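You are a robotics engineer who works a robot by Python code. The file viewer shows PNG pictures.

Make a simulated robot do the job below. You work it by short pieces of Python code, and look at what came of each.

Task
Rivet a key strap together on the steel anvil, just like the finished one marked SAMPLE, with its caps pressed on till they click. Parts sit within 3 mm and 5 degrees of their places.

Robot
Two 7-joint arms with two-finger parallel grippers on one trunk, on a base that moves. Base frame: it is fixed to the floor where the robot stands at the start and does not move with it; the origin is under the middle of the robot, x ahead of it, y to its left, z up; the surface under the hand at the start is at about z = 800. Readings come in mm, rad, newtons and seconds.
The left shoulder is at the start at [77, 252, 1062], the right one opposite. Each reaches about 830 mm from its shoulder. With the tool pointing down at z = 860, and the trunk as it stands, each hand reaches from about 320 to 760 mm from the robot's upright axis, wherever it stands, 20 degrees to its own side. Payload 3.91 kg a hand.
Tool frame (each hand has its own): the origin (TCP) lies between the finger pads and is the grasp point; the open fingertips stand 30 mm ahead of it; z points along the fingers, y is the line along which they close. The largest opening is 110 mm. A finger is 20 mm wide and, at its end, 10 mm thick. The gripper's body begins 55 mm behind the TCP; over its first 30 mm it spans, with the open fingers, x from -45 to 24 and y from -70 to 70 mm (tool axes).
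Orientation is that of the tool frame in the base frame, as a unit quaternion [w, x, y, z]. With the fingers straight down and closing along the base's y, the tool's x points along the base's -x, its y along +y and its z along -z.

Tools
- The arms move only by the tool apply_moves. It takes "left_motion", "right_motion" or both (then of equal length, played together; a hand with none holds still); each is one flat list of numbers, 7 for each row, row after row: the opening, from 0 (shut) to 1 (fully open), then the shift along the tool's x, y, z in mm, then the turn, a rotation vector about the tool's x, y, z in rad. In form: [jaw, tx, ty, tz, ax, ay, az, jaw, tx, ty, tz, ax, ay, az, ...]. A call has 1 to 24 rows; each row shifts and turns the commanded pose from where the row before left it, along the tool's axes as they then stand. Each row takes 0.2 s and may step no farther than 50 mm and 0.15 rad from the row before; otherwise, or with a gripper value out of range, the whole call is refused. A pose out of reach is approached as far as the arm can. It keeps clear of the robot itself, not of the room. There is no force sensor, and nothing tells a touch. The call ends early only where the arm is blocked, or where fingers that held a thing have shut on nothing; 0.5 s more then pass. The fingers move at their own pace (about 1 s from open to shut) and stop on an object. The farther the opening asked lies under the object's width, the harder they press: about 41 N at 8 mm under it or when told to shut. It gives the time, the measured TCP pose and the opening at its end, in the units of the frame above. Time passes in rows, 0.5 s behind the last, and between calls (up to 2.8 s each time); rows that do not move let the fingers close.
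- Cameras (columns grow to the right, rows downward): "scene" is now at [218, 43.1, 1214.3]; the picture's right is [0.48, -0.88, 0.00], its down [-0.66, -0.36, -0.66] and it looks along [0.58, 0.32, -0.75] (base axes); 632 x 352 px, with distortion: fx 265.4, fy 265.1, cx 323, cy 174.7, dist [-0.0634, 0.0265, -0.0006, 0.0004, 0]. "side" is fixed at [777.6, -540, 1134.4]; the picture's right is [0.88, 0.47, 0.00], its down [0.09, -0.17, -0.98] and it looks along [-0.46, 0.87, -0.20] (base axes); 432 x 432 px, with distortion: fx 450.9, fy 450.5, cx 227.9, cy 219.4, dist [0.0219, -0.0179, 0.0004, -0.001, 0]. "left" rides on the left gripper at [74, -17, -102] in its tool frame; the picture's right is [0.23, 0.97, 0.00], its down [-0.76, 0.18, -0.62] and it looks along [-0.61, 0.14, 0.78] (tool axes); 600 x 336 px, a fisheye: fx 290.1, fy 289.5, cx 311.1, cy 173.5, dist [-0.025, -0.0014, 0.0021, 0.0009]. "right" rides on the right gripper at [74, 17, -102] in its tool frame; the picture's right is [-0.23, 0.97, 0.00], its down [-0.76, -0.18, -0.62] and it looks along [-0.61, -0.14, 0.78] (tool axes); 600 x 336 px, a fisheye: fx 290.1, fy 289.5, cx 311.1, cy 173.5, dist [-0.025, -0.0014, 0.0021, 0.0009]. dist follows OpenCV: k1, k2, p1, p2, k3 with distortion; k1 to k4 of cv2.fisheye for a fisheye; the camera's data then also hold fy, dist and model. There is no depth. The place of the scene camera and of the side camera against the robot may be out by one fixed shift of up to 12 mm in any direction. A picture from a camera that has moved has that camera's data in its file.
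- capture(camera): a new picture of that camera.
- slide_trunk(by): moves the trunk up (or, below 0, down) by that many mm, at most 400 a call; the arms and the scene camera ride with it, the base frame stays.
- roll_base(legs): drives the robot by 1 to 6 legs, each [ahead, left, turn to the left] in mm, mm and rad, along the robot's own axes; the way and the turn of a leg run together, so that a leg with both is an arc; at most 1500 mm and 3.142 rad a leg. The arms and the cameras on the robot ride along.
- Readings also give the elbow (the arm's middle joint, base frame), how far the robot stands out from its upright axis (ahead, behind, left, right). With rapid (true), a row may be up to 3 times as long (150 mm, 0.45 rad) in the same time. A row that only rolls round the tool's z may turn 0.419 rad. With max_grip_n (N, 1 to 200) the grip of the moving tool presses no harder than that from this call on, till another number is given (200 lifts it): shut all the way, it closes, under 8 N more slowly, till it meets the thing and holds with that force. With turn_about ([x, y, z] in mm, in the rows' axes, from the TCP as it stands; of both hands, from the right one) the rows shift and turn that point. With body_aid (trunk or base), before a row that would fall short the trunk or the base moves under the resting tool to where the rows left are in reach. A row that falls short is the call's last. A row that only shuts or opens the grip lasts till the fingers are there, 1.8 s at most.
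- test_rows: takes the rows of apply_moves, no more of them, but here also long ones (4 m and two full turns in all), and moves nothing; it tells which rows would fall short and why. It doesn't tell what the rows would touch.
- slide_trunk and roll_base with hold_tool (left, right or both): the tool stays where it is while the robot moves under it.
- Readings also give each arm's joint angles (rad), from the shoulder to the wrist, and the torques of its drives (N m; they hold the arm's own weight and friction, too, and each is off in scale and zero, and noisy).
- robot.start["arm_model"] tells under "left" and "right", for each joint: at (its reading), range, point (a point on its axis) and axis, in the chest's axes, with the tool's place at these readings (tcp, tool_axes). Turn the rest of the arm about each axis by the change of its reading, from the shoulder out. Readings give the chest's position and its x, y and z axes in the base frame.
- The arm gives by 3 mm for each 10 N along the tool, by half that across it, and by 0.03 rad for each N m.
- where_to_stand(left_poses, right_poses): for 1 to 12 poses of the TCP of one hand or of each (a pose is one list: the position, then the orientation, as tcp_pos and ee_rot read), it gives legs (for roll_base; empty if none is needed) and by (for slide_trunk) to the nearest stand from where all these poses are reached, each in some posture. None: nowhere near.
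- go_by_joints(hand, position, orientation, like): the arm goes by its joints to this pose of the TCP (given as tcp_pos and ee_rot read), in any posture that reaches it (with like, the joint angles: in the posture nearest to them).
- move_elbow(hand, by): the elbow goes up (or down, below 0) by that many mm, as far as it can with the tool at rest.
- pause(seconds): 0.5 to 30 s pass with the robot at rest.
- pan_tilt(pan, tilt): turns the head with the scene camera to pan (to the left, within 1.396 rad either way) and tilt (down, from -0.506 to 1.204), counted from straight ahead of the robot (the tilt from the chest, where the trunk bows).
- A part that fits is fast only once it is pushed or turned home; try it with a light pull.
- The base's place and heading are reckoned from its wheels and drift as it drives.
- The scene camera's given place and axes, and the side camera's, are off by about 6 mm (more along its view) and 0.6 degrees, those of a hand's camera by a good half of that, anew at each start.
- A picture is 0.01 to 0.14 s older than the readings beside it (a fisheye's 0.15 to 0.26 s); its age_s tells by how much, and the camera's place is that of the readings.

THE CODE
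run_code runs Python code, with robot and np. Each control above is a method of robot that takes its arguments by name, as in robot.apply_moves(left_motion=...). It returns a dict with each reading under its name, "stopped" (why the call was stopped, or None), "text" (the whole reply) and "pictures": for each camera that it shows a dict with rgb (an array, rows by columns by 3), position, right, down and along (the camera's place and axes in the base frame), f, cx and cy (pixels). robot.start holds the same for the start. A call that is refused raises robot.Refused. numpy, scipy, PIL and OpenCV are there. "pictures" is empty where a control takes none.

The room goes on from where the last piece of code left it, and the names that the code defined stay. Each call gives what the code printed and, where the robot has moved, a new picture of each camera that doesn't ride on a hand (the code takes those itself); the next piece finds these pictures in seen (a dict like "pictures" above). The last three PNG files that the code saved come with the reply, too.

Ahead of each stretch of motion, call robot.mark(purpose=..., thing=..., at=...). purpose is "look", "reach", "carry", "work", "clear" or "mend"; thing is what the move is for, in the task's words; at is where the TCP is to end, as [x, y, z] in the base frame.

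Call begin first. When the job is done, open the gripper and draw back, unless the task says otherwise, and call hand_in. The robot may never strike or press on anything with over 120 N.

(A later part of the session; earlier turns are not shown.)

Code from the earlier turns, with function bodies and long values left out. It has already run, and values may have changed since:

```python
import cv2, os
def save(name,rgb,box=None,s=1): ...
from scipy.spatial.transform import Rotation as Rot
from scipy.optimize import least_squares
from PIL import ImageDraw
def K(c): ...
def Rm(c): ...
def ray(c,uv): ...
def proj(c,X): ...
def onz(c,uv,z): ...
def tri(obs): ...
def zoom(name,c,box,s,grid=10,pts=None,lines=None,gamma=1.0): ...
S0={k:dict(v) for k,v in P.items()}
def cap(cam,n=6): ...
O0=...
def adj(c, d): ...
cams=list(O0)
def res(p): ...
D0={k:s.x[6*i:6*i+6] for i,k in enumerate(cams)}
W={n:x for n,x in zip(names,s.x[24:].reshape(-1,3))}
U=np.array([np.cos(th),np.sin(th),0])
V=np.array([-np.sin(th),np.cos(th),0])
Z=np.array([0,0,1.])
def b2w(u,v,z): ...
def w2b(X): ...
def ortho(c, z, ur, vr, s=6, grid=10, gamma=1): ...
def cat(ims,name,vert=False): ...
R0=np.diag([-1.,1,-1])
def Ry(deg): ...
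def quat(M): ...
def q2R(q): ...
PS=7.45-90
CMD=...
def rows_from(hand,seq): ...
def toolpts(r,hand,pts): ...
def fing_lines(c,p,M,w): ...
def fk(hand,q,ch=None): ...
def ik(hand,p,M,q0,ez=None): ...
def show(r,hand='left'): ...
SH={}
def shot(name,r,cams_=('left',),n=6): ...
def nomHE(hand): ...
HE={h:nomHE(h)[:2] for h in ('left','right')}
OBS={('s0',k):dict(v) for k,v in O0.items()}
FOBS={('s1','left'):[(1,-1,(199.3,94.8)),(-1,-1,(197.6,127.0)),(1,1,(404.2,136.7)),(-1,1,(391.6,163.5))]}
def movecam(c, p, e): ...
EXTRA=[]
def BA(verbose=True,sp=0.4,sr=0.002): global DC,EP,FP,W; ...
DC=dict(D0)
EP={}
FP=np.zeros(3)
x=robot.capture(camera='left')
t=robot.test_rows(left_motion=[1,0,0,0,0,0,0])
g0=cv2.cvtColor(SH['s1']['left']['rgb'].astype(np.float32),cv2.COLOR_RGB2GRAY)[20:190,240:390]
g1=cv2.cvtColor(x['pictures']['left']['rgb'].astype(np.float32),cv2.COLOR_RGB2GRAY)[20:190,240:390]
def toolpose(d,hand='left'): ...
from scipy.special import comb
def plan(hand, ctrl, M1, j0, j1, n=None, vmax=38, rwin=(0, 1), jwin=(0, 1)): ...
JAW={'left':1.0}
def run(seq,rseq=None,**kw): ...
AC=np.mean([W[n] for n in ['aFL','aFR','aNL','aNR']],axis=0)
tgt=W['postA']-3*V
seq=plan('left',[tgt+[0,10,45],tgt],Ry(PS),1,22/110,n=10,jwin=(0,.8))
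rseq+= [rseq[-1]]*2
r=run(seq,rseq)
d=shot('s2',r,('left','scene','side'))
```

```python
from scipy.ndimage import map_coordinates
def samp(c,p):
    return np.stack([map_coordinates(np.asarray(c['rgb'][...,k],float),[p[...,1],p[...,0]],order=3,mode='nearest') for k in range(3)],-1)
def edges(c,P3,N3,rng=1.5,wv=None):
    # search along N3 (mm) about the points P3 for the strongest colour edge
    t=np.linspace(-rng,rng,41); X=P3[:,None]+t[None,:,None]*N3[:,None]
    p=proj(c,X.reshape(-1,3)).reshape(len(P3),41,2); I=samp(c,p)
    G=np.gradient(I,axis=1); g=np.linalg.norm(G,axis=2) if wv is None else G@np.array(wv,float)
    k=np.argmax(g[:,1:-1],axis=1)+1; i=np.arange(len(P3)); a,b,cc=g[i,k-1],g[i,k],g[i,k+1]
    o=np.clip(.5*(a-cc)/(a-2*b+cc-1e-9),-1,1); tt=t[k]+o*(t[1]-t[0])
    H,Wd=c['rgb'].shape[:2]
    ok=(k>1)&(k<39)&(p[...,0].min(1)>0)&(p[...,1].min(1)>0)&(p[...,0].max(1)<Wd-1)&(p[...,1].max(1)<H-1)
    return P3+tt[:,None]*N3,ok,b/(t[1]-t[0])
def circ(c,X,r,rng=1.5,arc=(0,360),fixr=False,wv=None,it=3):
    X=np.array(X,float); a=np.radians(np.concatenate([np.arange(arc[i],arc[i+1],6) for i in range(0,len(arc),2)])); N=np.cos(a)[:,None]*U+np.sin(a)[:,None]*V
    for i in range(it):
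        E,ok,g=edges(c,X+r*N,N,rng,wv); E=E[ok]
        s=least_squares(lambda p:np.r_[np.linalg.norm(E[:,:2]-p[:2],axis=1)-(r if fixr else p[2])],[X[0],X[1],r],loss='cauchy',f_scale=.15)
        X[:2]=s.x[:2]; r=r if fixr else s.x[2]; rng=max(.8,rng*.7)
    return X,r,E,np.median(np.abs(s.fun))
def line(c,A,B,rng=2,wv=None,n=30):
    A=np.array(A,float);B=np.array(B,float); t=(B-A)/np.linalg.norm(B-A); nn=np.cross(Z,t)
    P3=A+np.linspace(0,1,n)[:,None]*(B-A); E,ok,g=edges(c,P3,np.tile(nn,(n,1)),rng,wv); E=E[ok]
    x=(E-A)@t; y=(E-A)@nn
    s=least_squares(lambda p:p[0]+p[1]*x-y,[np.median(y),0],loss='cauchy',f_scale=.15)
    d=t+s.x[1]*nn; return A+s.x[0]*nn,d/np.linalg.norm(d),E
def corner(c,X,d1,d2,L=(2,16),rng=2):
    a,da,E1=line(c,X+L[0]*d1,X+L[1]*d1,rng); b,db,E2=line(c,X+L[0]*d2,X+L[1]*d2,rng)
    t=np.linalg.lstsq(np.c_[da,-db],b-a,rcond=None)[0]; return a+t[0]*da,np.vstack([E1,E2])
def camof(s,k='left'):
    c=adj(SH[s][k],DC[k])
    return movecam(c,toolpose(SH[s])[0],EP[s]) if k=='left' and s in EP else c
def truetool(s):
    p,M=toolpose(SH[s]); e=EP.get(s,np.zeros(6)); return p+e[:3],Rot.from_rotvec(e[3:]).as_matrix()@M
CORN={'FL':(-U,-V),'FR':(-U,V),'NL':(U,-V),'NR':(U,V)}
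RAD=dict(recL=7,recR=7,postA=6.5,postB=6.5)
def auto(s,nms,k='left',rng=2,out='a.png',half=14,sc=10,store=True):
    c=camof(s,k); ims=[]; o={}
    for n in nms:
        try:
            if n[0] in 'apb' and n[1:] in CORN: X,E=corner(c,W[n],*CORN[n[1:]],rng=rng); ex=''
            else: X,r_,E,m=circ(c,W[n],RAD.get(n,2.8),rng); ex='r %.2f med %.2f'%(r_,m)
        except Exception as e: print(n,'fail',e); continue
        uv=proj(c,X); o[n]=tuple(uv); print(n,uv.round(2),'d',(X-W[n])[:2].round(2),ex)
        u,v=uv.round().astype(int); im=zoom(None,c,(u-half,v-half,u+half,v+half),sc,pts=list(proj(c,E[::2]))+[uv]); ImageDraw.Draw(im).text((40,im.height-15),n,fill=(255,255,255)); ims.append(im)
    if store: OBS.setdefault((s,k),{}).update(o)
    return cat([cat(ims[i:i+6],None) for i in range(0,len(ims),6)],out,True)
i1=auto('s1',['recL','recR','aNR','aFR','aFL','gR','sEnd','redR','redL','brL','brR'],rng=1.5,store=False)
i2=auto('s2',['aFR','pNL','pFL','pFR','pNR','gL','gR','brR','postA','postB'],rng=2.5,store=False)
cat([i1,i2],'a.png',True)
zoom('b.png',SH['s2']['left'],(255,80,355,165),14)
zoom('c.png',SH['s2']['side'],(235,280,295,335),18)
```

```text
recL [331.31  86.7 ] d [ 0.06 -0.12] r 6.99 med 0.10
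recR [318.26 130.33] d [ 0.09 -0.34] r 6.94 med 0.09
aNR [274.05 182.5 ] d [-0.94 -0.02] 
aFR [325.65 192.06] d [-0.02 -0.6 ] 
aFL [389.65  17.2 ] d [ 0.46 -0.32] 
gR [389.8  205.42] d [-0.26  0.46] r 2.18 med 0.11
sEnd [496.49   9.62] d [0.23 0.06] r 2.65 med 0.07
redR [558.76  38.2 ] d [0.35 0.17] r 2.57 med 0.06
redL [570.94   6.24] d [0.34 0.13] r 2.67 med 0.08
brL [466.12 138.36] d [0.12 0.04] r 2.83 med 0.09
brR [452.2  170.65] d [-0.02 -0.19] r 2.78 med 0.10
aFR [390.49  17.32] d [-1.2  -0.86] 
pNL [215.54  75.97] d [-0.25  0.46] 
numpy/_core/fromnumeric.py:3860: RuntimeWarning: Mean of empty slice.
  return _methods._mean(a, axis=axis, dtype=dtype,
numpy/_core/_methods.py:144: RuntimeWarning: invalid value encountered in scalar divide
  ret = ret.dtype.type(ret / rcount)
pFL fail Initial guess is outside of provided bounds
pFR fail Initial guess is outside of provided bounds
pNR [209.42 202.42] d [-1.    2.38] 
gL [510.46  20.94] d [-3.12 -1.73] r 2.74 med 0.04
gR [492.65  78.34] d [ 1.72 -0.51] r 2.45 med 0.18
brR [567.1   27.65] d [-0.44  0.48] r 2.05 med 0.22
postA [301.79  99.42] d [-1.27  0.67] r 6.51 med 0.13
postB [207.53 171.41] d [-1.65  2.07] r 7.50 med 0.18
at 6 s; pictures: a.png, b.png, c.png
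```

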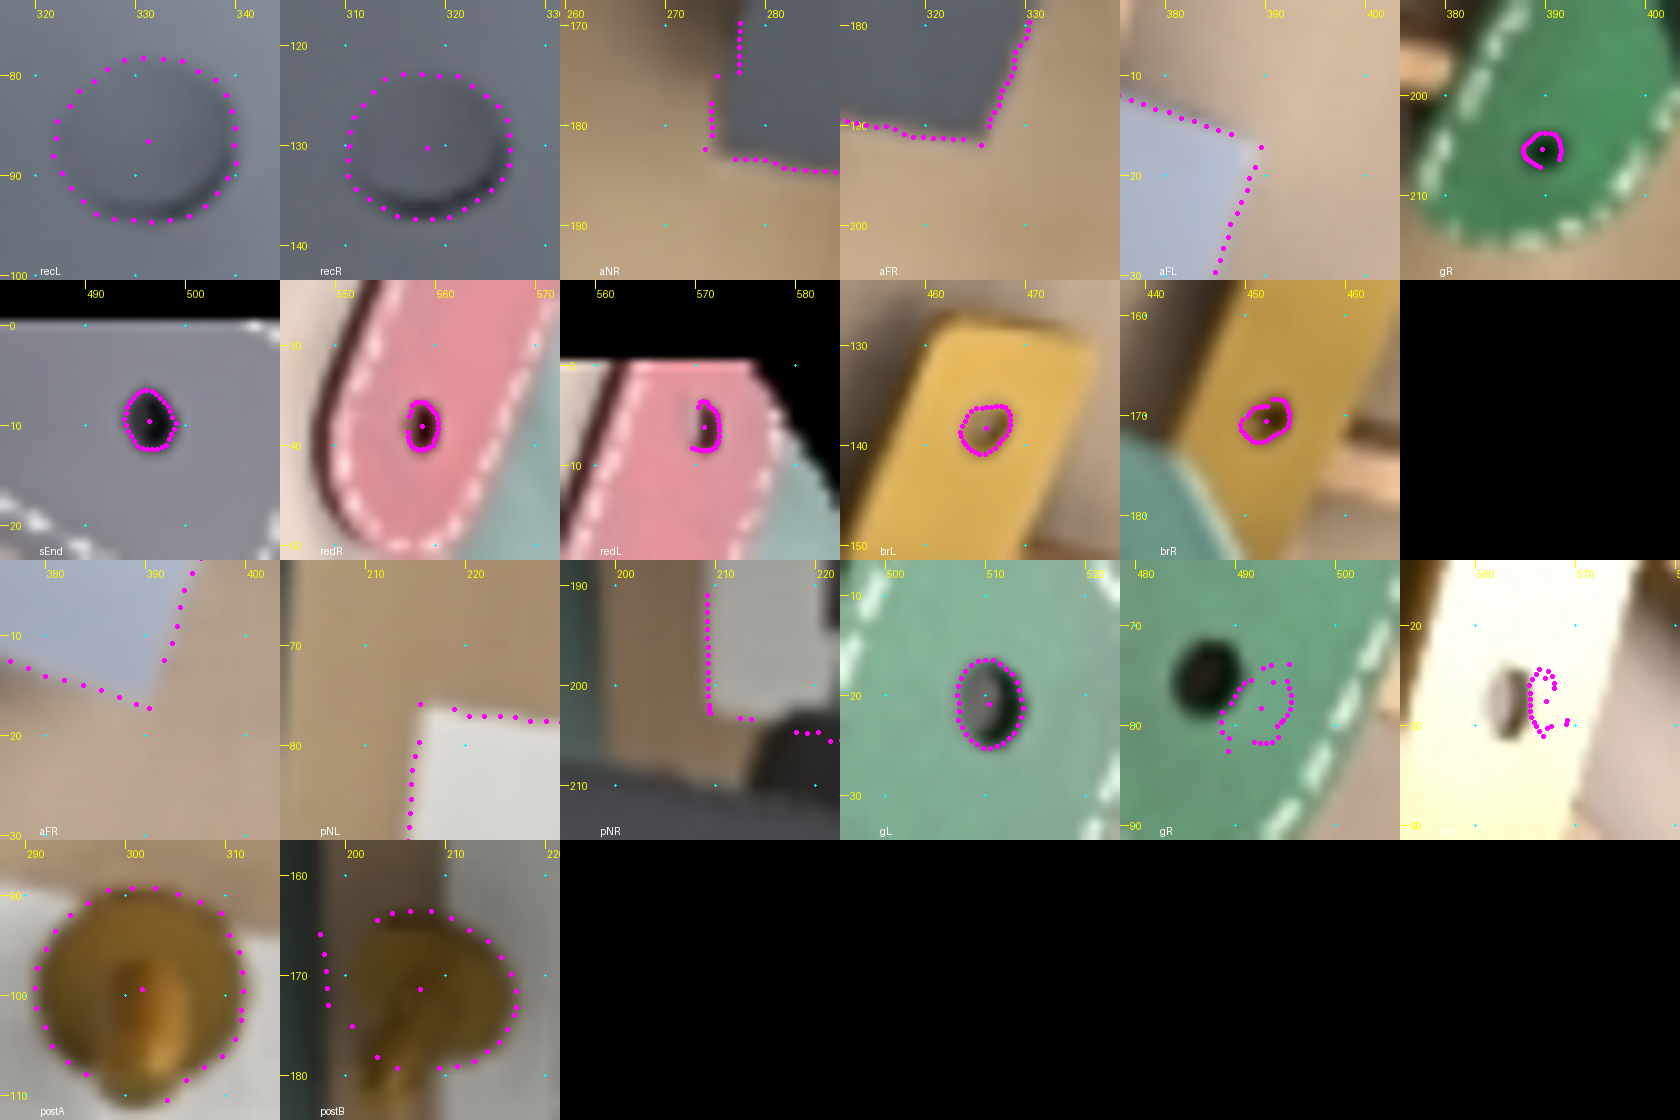

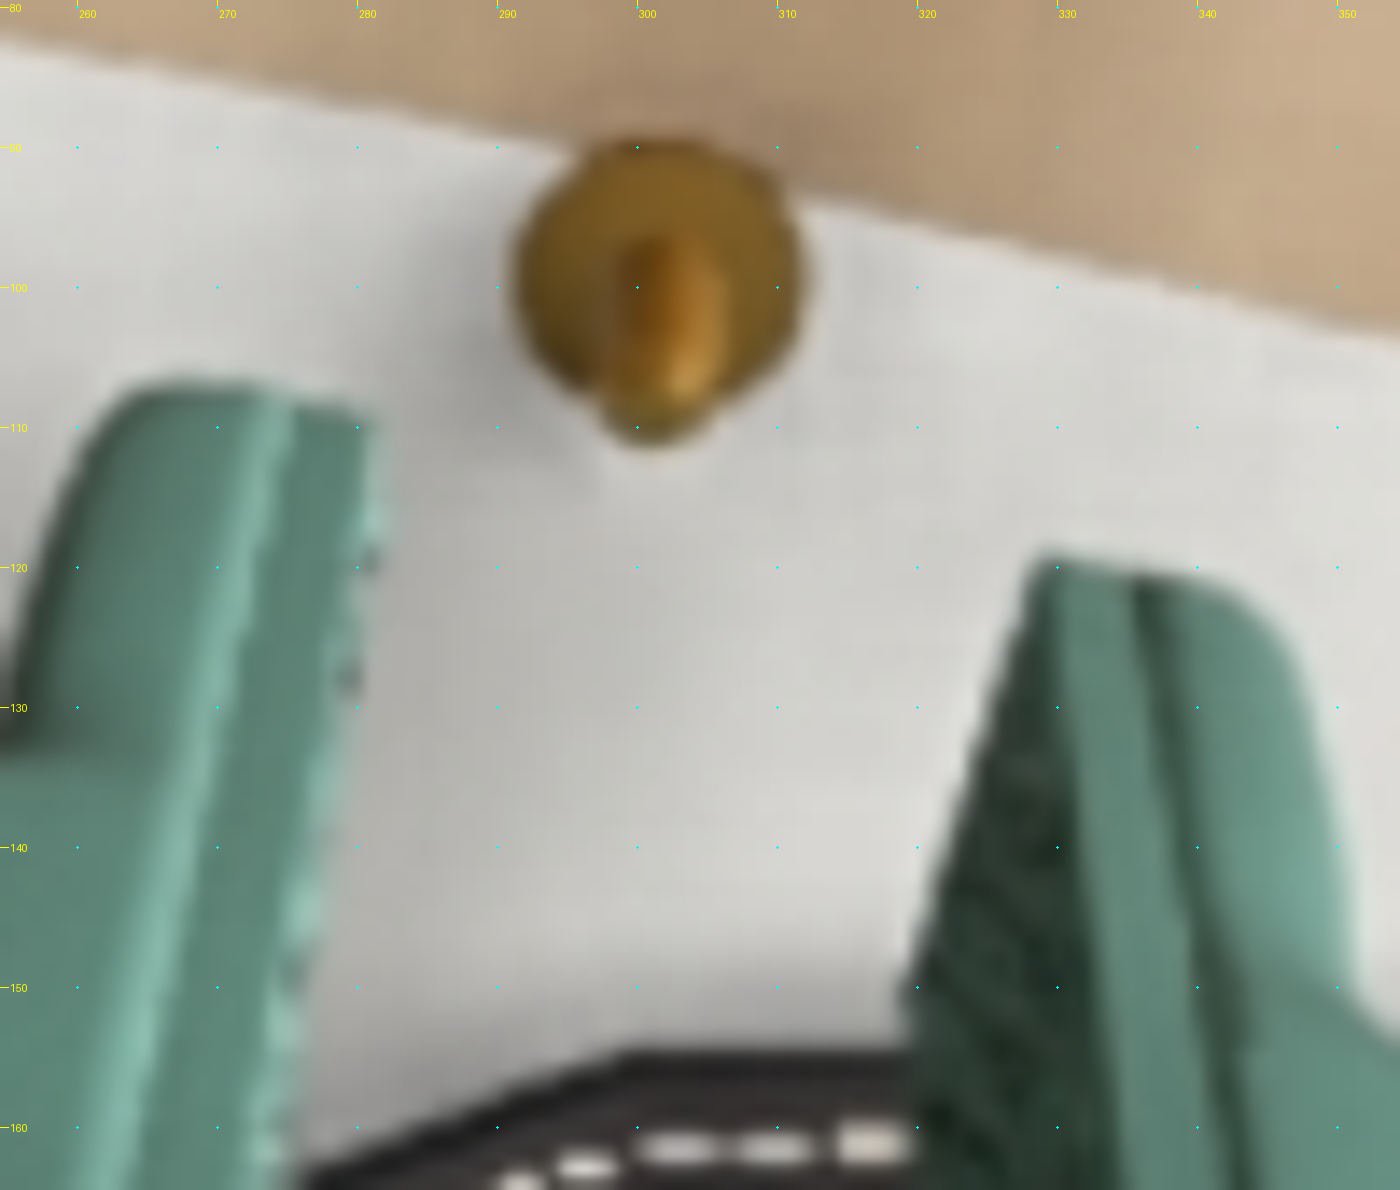

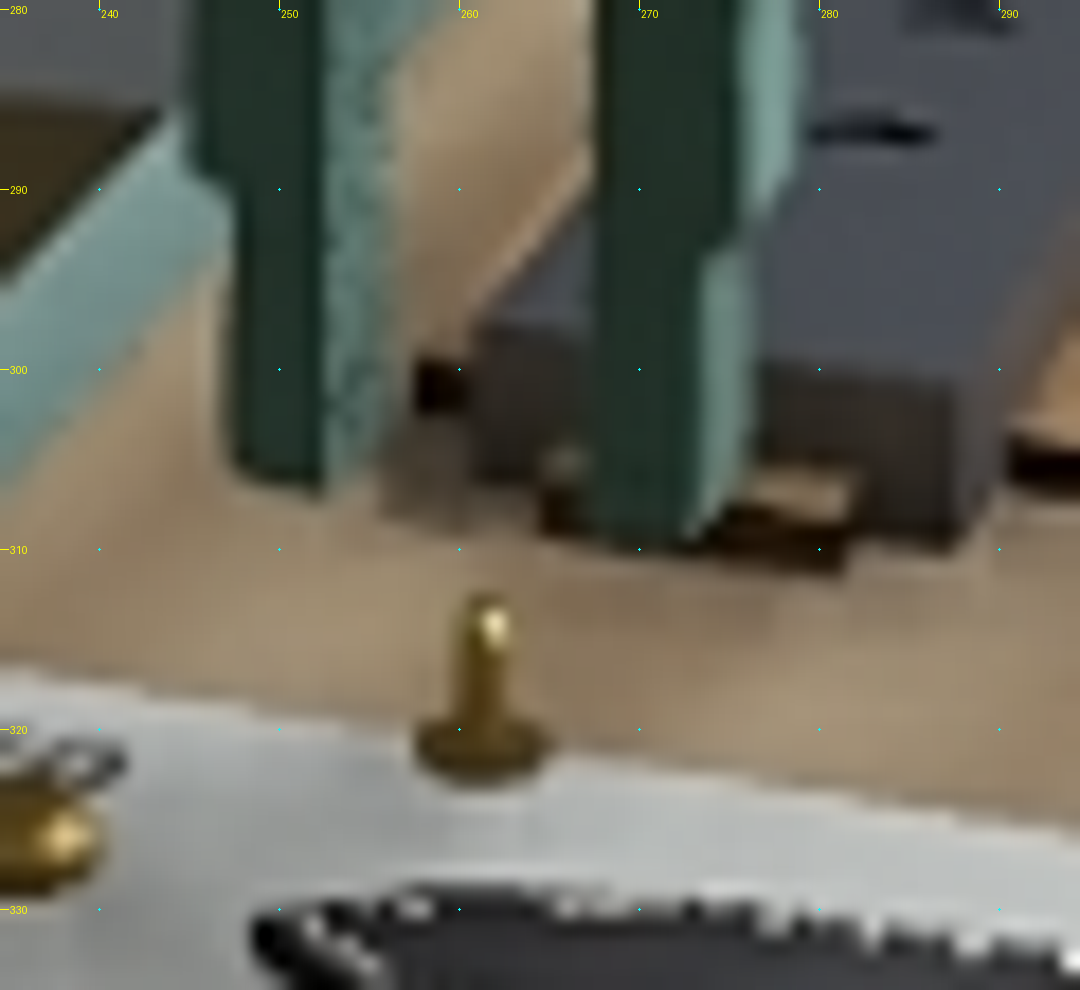

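```python
OBS[('s1','left')].update(recL=(331.31,86.7),recR=(318.26,130.33),aFR=(325.9,191.9),aFL=(389.65,17.2),sEnd=(496.49,9.62),redR=(558.76,38.2),redL=(570.9,6.2),brL=(466.12,138.36),brR=(452.2,170.65))
OBS[('s2','left')]=dict(aFR=(390.49,17.32),pNL=(215.54,75.97),pNR=(209.42,202.42),gL=(510.46,20.94),gR=(487.1,75.2),brR=(563.4,27.8),postA=(301.7,99.4),pFL=(535.8,161.8),pFR=(476.5,240.8),scN=(411.2,198.8),scF=(452.2,206.2))
FOBS[('s2','left')]=[(1,-1,(281.6,109.0)),(1,1,(328.4,118.5)),(-1,1,(318.6,150.2))]
FOBS[('s2','side')]=[(-1,-1,(252.6,307.2)),(-1,1,(266.9,309.6))]
BA()
auto('s2',['aFR','pNL','pFL','pFR','gL','gR','brR'],rng=1.5)
BA()
def intool(s,X): p,M=truetool(s); return M.T@(np.array(X)-p)
for n in ['postA','tipA','postB','recL','recR','pNL','bNL']: print(n,W[n],intool('s2',W[n]))
p,M=truetool('s1'); c=camof('s1','side')
zoom('b.png',c,(235,215,325,255),16,lines=fing_lines(c,p,M,110.1))
```

```text
('s0', 'scene') rms 0.22 {}
('s0', 'side') rms 0.16 {}
('s0', 'left') rms 0.16 {}
('s0', 'right') rms 0.18 {}
('s1', 'left') rms 0.15 {}
('s1', 'left') fingers [[-0.0, -0.0], [0.4, 0.1], [-0.3, -0.2], [-0.9, 0.6]]
('s2', 'left') rms 0.25 {'pFR': (np.float64(-0.9), np.float64(-0.1))}
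('s2', 'left') fingers [[-0.0, -0.1], [0.3, 0.1], [0.5, -0.8]]
('s2', 'side') fingers [[-0.1, -0.5], [0.1, -1.0]]
left [ 3.195 -0.603 -0.592 -0.002  0.013 -0.   ] F [-0.121  0.931 -0.018]
s0 [0.25 0.02 0.05] [ 1.1 -0.1 -0.2]
s1 [-0.43 -0.4  -1.03] [-1.6  1.7  1.2]
s2 [0.22 0.27 0.98] [ 1.4 -1.3  0.7]
sd HE [0.291 0.338 0.482 0.002 0.002 0.001] sd rec [0.431 0.42  0.793]
aFR [390.41  17.22] d [ 0.06 -0.04] 
pNL [215.6  76. ] d [ 0.12 -0.  ] 
pFL [536.17 162.31] d [ 0.91 -0.16] 
pFR [475.92 240.62] d [0.43 0.17] 
gL [510.46  20.94] d [-0.1  -0.16] r 2.79 med 0.04
gR [487.29  75.4 ] d [-0.04 -0.18] r 2.69 med 0.03
brR [563.38  27.9 ] d [-0.02 -0.2 ] r 2.64 med 0.06
('s0', 'scene') rms 0.22 {}
('s0', 'side') rms 0.15 {}
('s0', 'left') rms 0.16 {}
('s0', 'right') rms 0.19 {}
('s1', 'left') rms 0.16 {}
('s1', 'left') fingers [[-0.0, -0.0], [0.4, 0.1], [-0.3, -0.2], [-0.9, 0.6]]
('s2', 'left') rms 0.17 {}
('s2', 'left') fingers [[-0.1, -0.1], [0.2, 0.1], [0.5, -0.8]]
('s2', 'side') fingers [[-0.1, -0.5], [0.1, -0.9]]
left [ 3.243 -0.657 -0.599 -0.002  0.013 -0.   ] F [-0.119  0.93  -0.017]
s0 [0.24 0.02 0.03] [ 1.2  0.1 -0.2]
s1 [-0.42 -0.41 -1.01] [-1.4  1.6  1.1]
s2 [0.22 0.28 1.02] [ 0.9 -1.2  0.8]
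sd HE [0.29  0.337 0.481 0.002 0.002 0.001] sd rec [0.43  0.42  0.799]
postA [492.688 115.163 813.321] [ 4.406 -1.221 59.119]
tipA [492.395 115.842 827.925] [ 5.082 -1.408 44.513]
postB [446.963  37.688 813.398] [-66.431 -56.677  59.158]
recL [476.924 283.599 828.747] [173.42    5.173  43.29 ]
recR [482.152 243.896 828.757] [133.375   5.168  43.377]
pNL [437.705 112.468 811.309] [  8.923 -56.087  61.065]
bNL [383.633 458.325 810.5  ] [358.881 -64.508  61.019]
at 6 s; pictures: a.png, b.png
```

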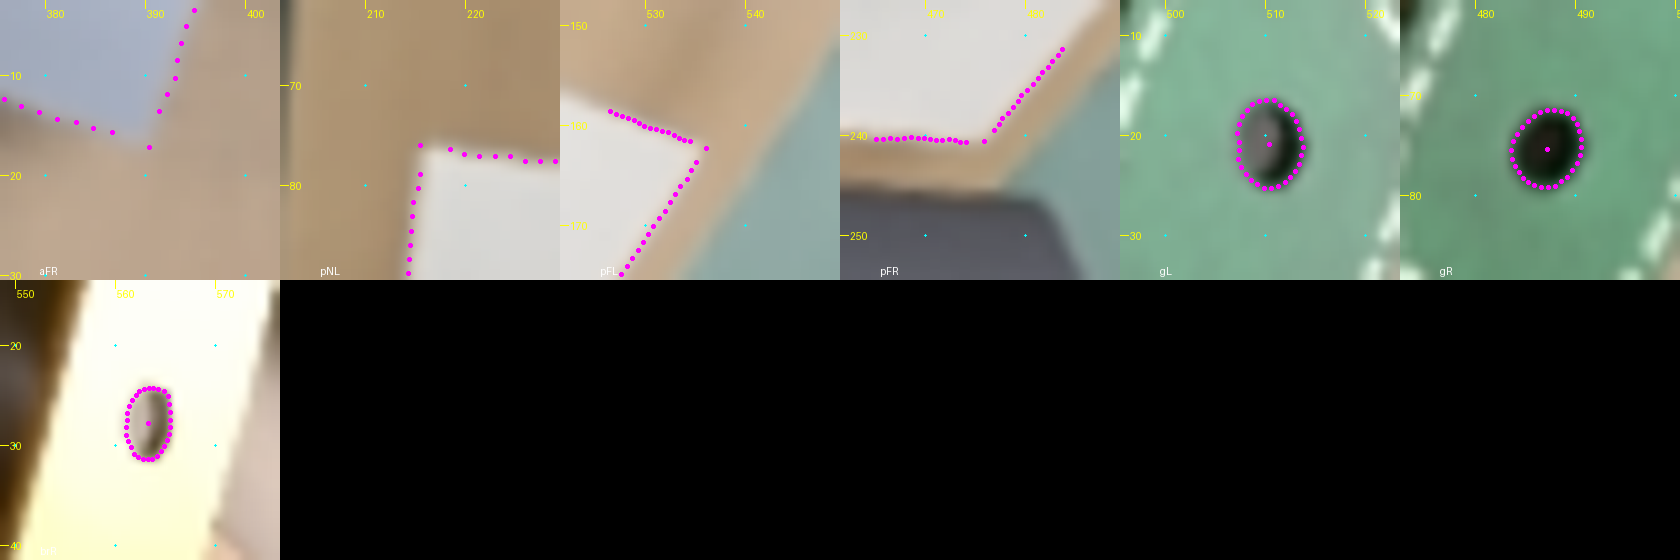

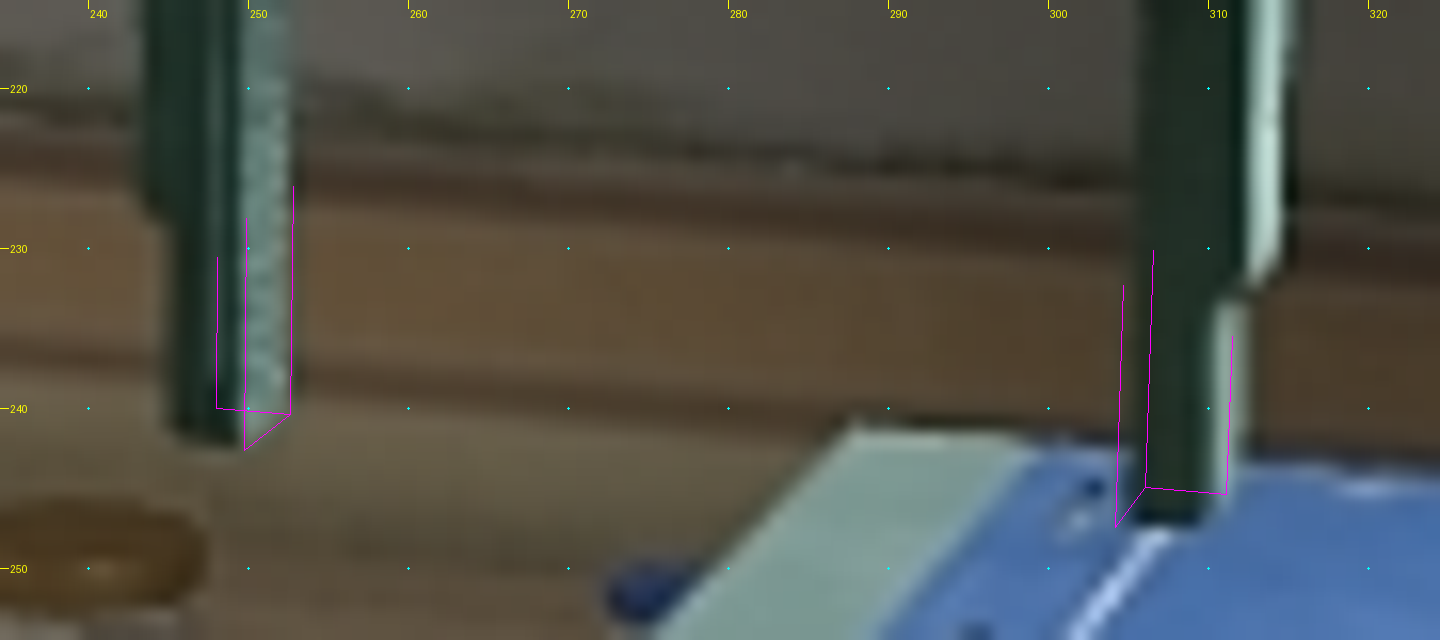

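```python
def dmove(d,j=None,n=None,M=None,**kw):
    return plan('left',[CMD['left'][0]+np.array(d,float)],CMD['left'][1] if M is None else M,JAW['left'],JAW['left'] if j is None else j,n=n,**kw)
def hold(seq,j,k=1):
    p,M=(seq[-1][0],seq[-1][1]) if seq else CMD['left']
    return seq+[(p.copy(),M.copy(),j)]*k
def aim(s,Xtool,Xworld,M=None):
    # world shift that brings the tool point Xtool to Xworld
    p,M0=truetool(s); return np.array(Xworld)-(p+(M0 if M is None else M)@np.array(Xtool,float))
dd=aim('s2',(4.4,0,34.5),W['postA']); print(dd)
r=run(hold(dmove(dd,n=4),22/110)); d=shot('s3',r,('left','side'))
W['pA']=W['postA']
X,r_,E,m=circ(camof('s3'),W['postA']-EP['s2'][:3],6.5,2,arc=(-40,220)); print(intool('s3',X),r_,m)
if abs(intool('s3',X)[1])<1:
    r=run(hold([],0),max_grip_n=20); d=shot('s4',r,('left','side'))
cat([zoom(None,SH[s]['left'],(255,85,355,175),8) for s in ('s3','s4') if s in SH],'a.png')
cat([zoom(None,SH[s]['side'],(235,285,290,335),14) for s in ('s3','s4') if s in SH],'b.png')
auto('s3',['aFR','pNL','pFL','gL','gR','brR'],rng=2,out='c.png')
```

```text
[ -1.179  -0.209 -24.62 ]
stopped None t 7.6 tcp [493.2 111.2 847.6] err [0.27 0.63 0.22] roterr [-0.006 -0.    -0.001] w 22.8
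  q [2.068, 0.541, -1.566, 1.826, 1.51, -1.553, -0.155] tau [18.73, -0.33, 6.55, -0.1, -0.32, 0.08, 0.15] chest [60.2, -0.5, 1074.6] base [1.4, 2.7, -0.001]
[ 3.455 -0.019 34.182] 6.589027276910109 0.13170840976680864
stopped None t 9.3 tcp [492.6 110.8 848.3] err [-0.33  0.23  0.92] roterr [-0.006 -0.    -0.001] w 4.1
  q [2.068, 0.541, -1.566, 1.826, 1.511, -1.553, -0.155] tau [18.87, 0.05, 6.65, -0.25, -0.31, 0.04, 0.17] chest [60.3, -0.5, 1074.6] base [1.4, 2.7, -0.001]
aFR [408.28  27.61] d [-0.29  0.77] 
pNL [203.83  94.12] d [-0.36  0.43] 
pFL [551.39 181.34] d [1.08 0.75] 
gL [538.24  33.27] d [-0.15  0.92] r 2.85 med 0.05
gR [510.96  93.94] d [-0.09  0.79] r 2.75 med 0.04
brR [590.06  40.65] d [0.03 1.21] r 2.86 med 0.07
at 9 s; pictures: scene, side, a.png, b.png, c.png
```

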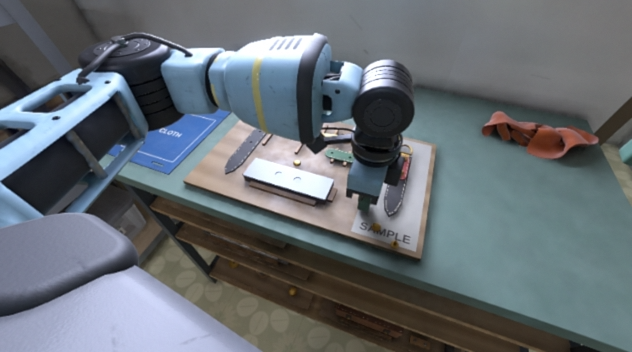

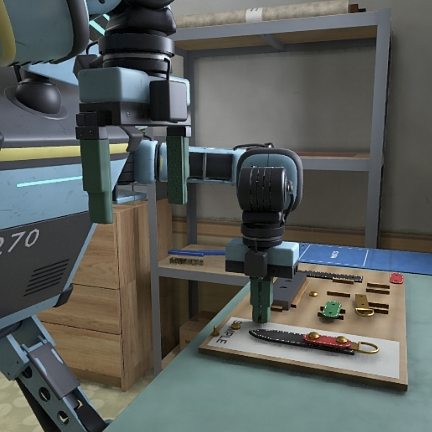

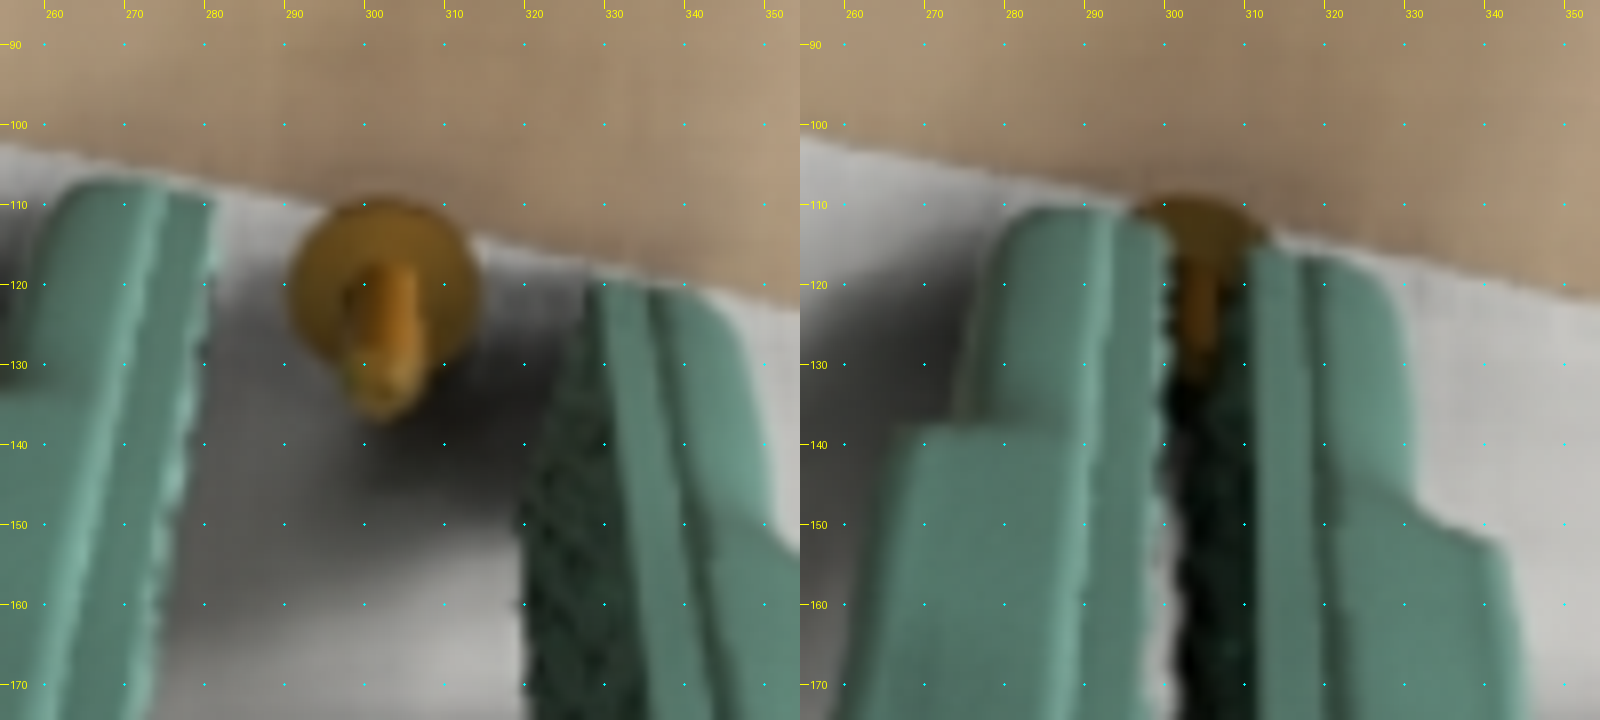

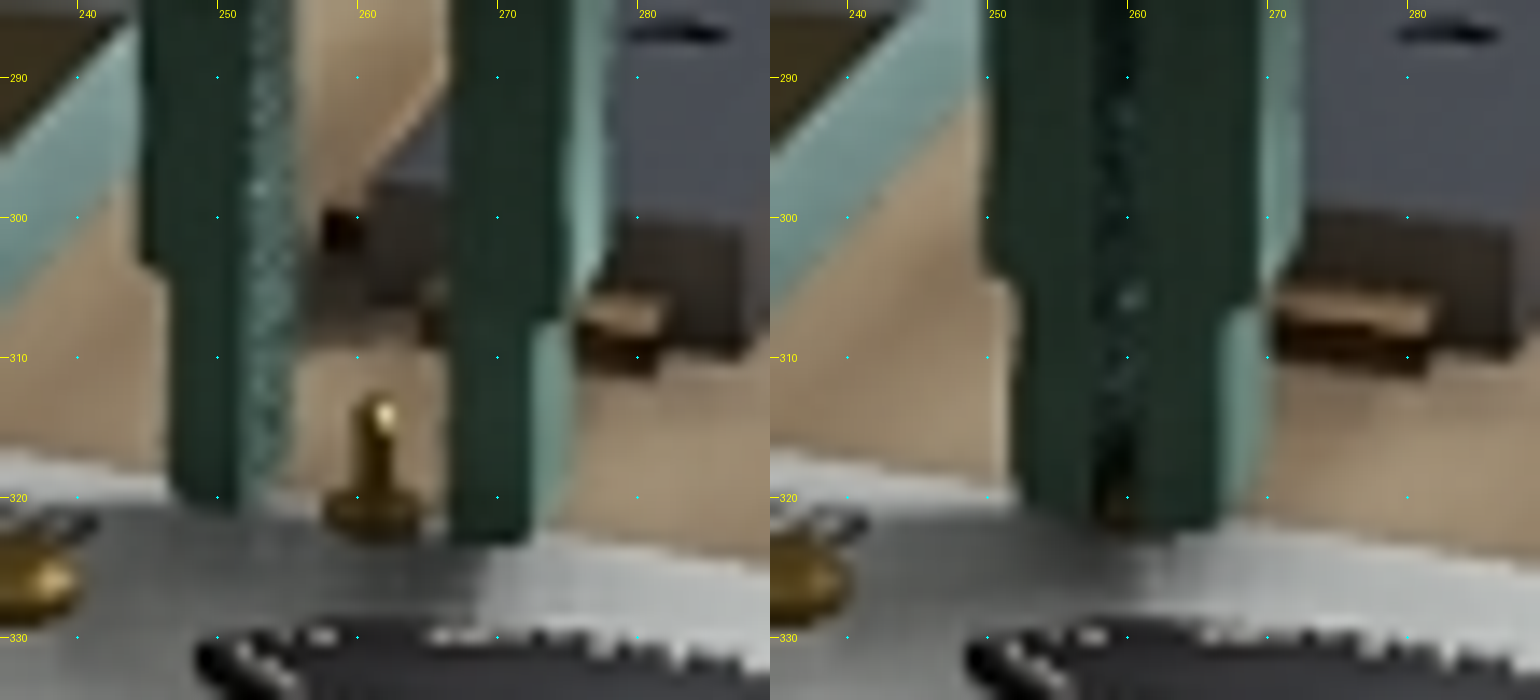

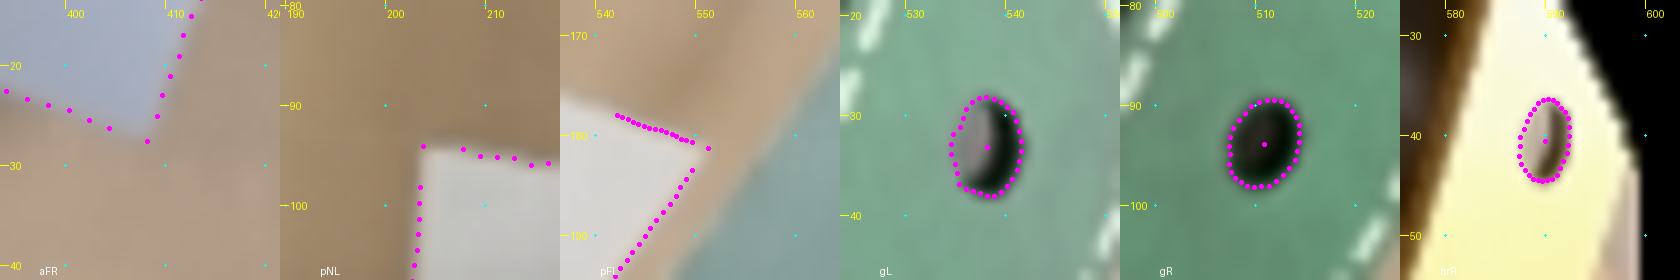

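```python
auto('s4',['aFR','pNL','pFL','gL','gR','brR'],rng=2,out='c.png')
c=camof('s3'); X,r_,E,m=circ(c,W['postA'],6.5,2,arc=(-40,220)); OBS[('s3','left')]['postA']=tuple(proj(c,X))
FOBS[('s3','side')]=[(-1,1,(266.4,323.0))]
FOBS[('s1','side')]=[(-1,-1,(249.6,242.6)),(-1,1,(305.3,247.3))]
BA(sp=.6)
def rep(ss):
    for s in ss:
        p,M=truetool(s); print(s,'true',p.round(2),'-cmd',(p-SH[s]['cmd'][0]).round(2),'-tcp',(p-SH[s]['r']['left_tcp_pos']).round(2),'-cam',EP[s][:3].round(2),'rot',(1000*Rot.from_matrix(M@SH[s]['cmd'][1].T).as_rotvec()).round(1))
rep(EP)
print(intool('s3',W['postA']),intool('s4',W['postA']))
c=camof('s4'); X,r_,E,m=circ(c,W['postA'],6.55,1,arc=(45,110),fixr=True); print(intool('s4',X),m)
zoom('a.png',c,(280,95,330,140),14,pts=proj(c,E))
for n in ['postA','recL','recR','pNL','bNL']: print(n,W[n])
```

```text
aFR [408.23  26.68] d [-0.81  1.71] 
pNL [203.79  93.25] d [-0.49  1.62] 
pFL [551.6  181.01] d [0.36 1.91] 
gL [538.34  32.41] d [-0.92  1.88] r 2.85 med 0.05
gR [511.07  93.1 ] d [-0.86  1.87] r 2.75 med 0.04
brR [590.15  39.83] d [-0.97  2.15] r 2.81 med 0.06
('s0', 'scene') rms 0.22 {}
('s0', 'side') rms 0.16 {}
('s0', 'left') rms 0.15 {}
('s0', 'right') rms 0.19 {}
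('s1', 'left') rms 0.15 {}
('s1', 'left') fingers [[-0.1, -0.0], [0.3, 0.1], [-0.1, -0.1], [-0.7, 0.6]]
('s2', 'left') rms 0.15 {}
('s2', 'left') fingers [[0.0, -0.1], [0.2, 0.1], [0.5, -0.9]]
('s3', 'left') rms 0.08 {}
('s4', 'left') rms 0.08 {}
('s2', 'side') fingers [[-0.0, -0.7], [0.2, -1.2]]
('s3', 'side') fingers [[-0.2, 0.4]]
('s1', 'side') fingers [[-0.1, -0.0], [-0.5, 0.1]]
left [ 3.436 -0.587 -0.196 -0.002  0.011 -0.   ] F [-0.156  0.86  -0.024]
s0 [ 0.35  0.08 -0.17] [2.2 0.6 0.3]
s1 [-0.53 -0.19 -1.1 ] [-1.3  1.2  2. ]
s2 [-0.08  0.93  1.21] [ 0.4 -1.8  1.6]
s3 [ 0.07 -0.07 -0.06] [-0.5  0.7 -0.3]
s4 [ 0.33 -1.03  0.29] [ 0.2  1.  -1.5]
sd HE [0.267 0.323 0.42  0.002 0.002 0.001] sd rec [0.444 0.43  0.601]
s0 true [ 378.42  447.28 1061.68] -cmd [ 0.52  0.38 -0.12] -tcp [ 0.52  0.38 -0.12] -cam [ 0.35  0.08 -0.17] rot [ 1.7 -0.2  0.9]
s1 true [455.13 281.04 934.19] -cmd [ 0.13  1.04 -0.81] -tcp [ 1.33  1.44 -1.31] -cam [-0.53 -0.19 -1.1 ] rot [0.4 0.7 3. ]
s2 true [494.1  111.75 872.64] -cmd [-0.01  0.96  0.64] -tcp [0.1  1.65 1.04] -cam [-0.08  0.93  1.21] rot [-2.7 -1.9  1.8]
s3 true [492.93 112.   846.43] -cmd [ 0.    1.43 -0.95] -tcp [-0.27  0.8  -1.17] -cam [ 0.07 -0.07 -0.06] rot [-2.3 -1.5  1. ]
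s4 true [493.09 111.61 846.42] -cmd [ 0.16  1.04 -0.96] -tcp [ 0.49  0.81 -1.88] -cam [ 0.33 -1.03  0.29] rot [-2.1 -1.5  0.6]
[ 3.835 -0.087 33.208] [ 4.241 -0.196 33.205]
[ 4.191 -0.056 33.205] 0.03258124362145409
postA [492.393 115.719 813.21 ]
recL [476.708 283.831 828.7  ]
recR [481.943 244.148 828.706]
pNL [437.509 112.923 811.341]
bNL [383.528 458.301 810.493]
at 9 s; pictures: c.png, a.png
```

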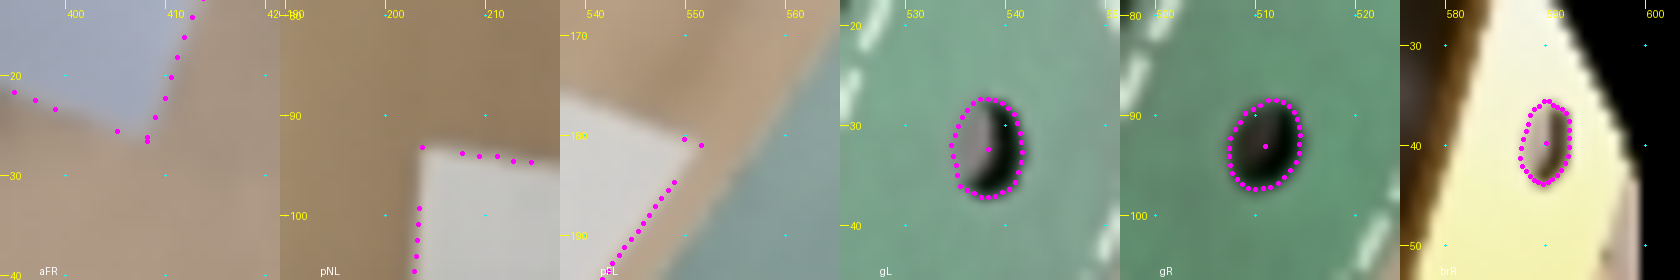

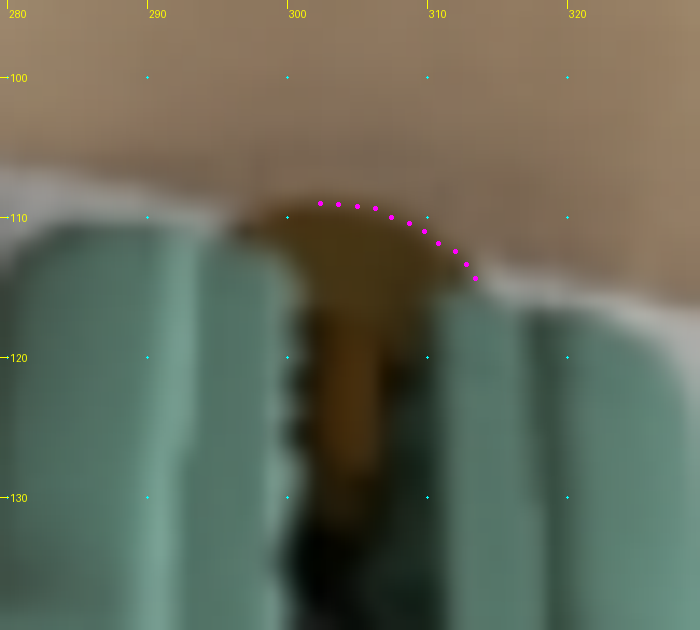

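```python
def fromcmd(d):
    p,M=d['cmd']; c=d['left']; c['position']=p+M@HE['left'][0]; c['right'],c['down'],c['along']=(M@HE['left'][1]).T
for s_ in SH: fromcmd(SH[s_])
_shot=shot
def shot(name,r,cams_=('left',),n=6):
    d=_shot(name,r,cams_,n); fromcmd(d); return d
SH['s2']['left']['position']=SH['s2']['left']['position']+[0,0,1.5]
FOBS.pop(('s2','side')); EP={}
BA(sp=.4); rep(EP)
AC=np.mean([W[n] for n in ['aFL','aFR','aNL','aNR']],axis=0)
PT=intool('s4',W['postA']); PT[1]+=.1; bot=truetool('s4')[0][2]-W['bNL'][2]; print(PT,bot,AC,W['bNL'])
M=Ry(PS); tgt=W['recL']+[0,0,3]-M@[PT[0],PT[1],bot]; print(tgt)
robot.mark(purpose='carry',thing='first rivet post',at=[float(x) for x in tgt-[0,0,5]])
seq=plan('left',[CMD['left'][0]+[0,0,60],tgt+[0,0,35],tgt],M,0,0,n=10)
r=run(hold(seq,0,2)); d=shot('s5',r,('left','side'))
zoom('a.png',d['left'],(0,0,600,336),3,grid=20)
zoom('b.png',d['left'],(275,85,335,140),16)
```

```text
('s0', 'scene') rms 0.22 {}
('s0', 'side') rms 0.17 {}
('s0', 'left') rms 0.16 {}
('s0', 'right') rms 0.18 {}
('s1', 'left') rms 0.13 {}
('s1', 'left') fingers [[-0.2, -0.1], [0.2, 0.1], [0.0, -0.0], [-0.6, 0.7]]
('s2', 'left') rms 0.13 {}
('s2', 'left') fingers [[0.1, -0.0], [0.1, 0.1], [0.4, -0.9]]
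('s3', 'left') rms 0.08 {}
('s4', 'left') rms 0.06 {}
('s3', 'side') fingers [[-0.2, -0.1]]
('s1', 'side') fingers [[0.0, -0.1], [-0.5, -0.1]]
left [ 3.443 -0.918  0.138 -0.003  0.011 -0.001] F [-0.173  0.789 -0.017]
s0 [ 0.15 -0.17  0.07] [-0.1  0.3 -0.2]
s1 [-0.05  0.18 -0.32] [ 0.3 -0.4  2.3]
s2 [-0.07 -0.14  0.32] [-1.3 -0.3  0.8]
s3 [-0.04  0.21 -0.07] [ 0.  -0.   0.1]
s4 [ 0.09 -0.15  0.02] [ 0.1  0.3 -0.5]
sd HE [0.242 0.311 0.412 0.002 0.001 0.001] sd rec [0.371 0.358 0.531]
s0 true [ 378.05  446.73 1061.87] -cmd [ 0.15 -0.17  0.07] -tcp [ 0.15 -0.17  0.07] -cam [ 0.15 -0.17  0.07] rot [-0.1  0.3 -0.2]
s1 true [454.95 280.18 934.68] -cmd [-0.05  0.18 -0.32] -tcp [ 1.15  0.58 -0.82] -cam [-0.05  0.18 -0.32] rot [ 0.3 -0.4  2.3]
s2 true [494.03 110.64 873.82] -cmd [-0.07 -0.14  1.82] -tcp [0.03 0.54 2.22] -cam [-0.07 -0.14  0.32] rot [-1.3 -0.3  0.8]
s3 true [492.88 110.78 847.31] -cmd [-0.04  0.21 -0.07] -tcp [-0.32 -0.42 -0.29] -cam [-0.04  0.21 -0.07] rot [ 0.  -0.   0.1]
s4 true [493.02 110.42 847.4 ] -cmd [ 0.09 -0.15  0.02] -tcp [ 0.42 -0.38 -0.9 ] -cam [ 0.09 -0.15  0.02] rot [ 0.1  0.3 -0.5]
[ 3.832 -0.017 33.995] 36.69585146882514 [478.933 263.042 828.891] [383.462 457.28  810.705]
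[477.225 278.846 868.584]
stopped None t 11.8 tcp [477.3 277.7 867.1] err [ 0.07 -1.15 -1.48] roterr [0.003 0.    0.002] w 4.1
  q [2.103, 1.004, -1.545, 1.983, 1.555, -1.58, -0.461] tau [16.65, -0.2, 6.13, -0.34, -0.29, 0.06, 0.23] chest [60.0, 1.1, 1072.2] base [1.4, 2.7, -0.001]
at 12 s; pictures: scene, side, a.png, b.png
```

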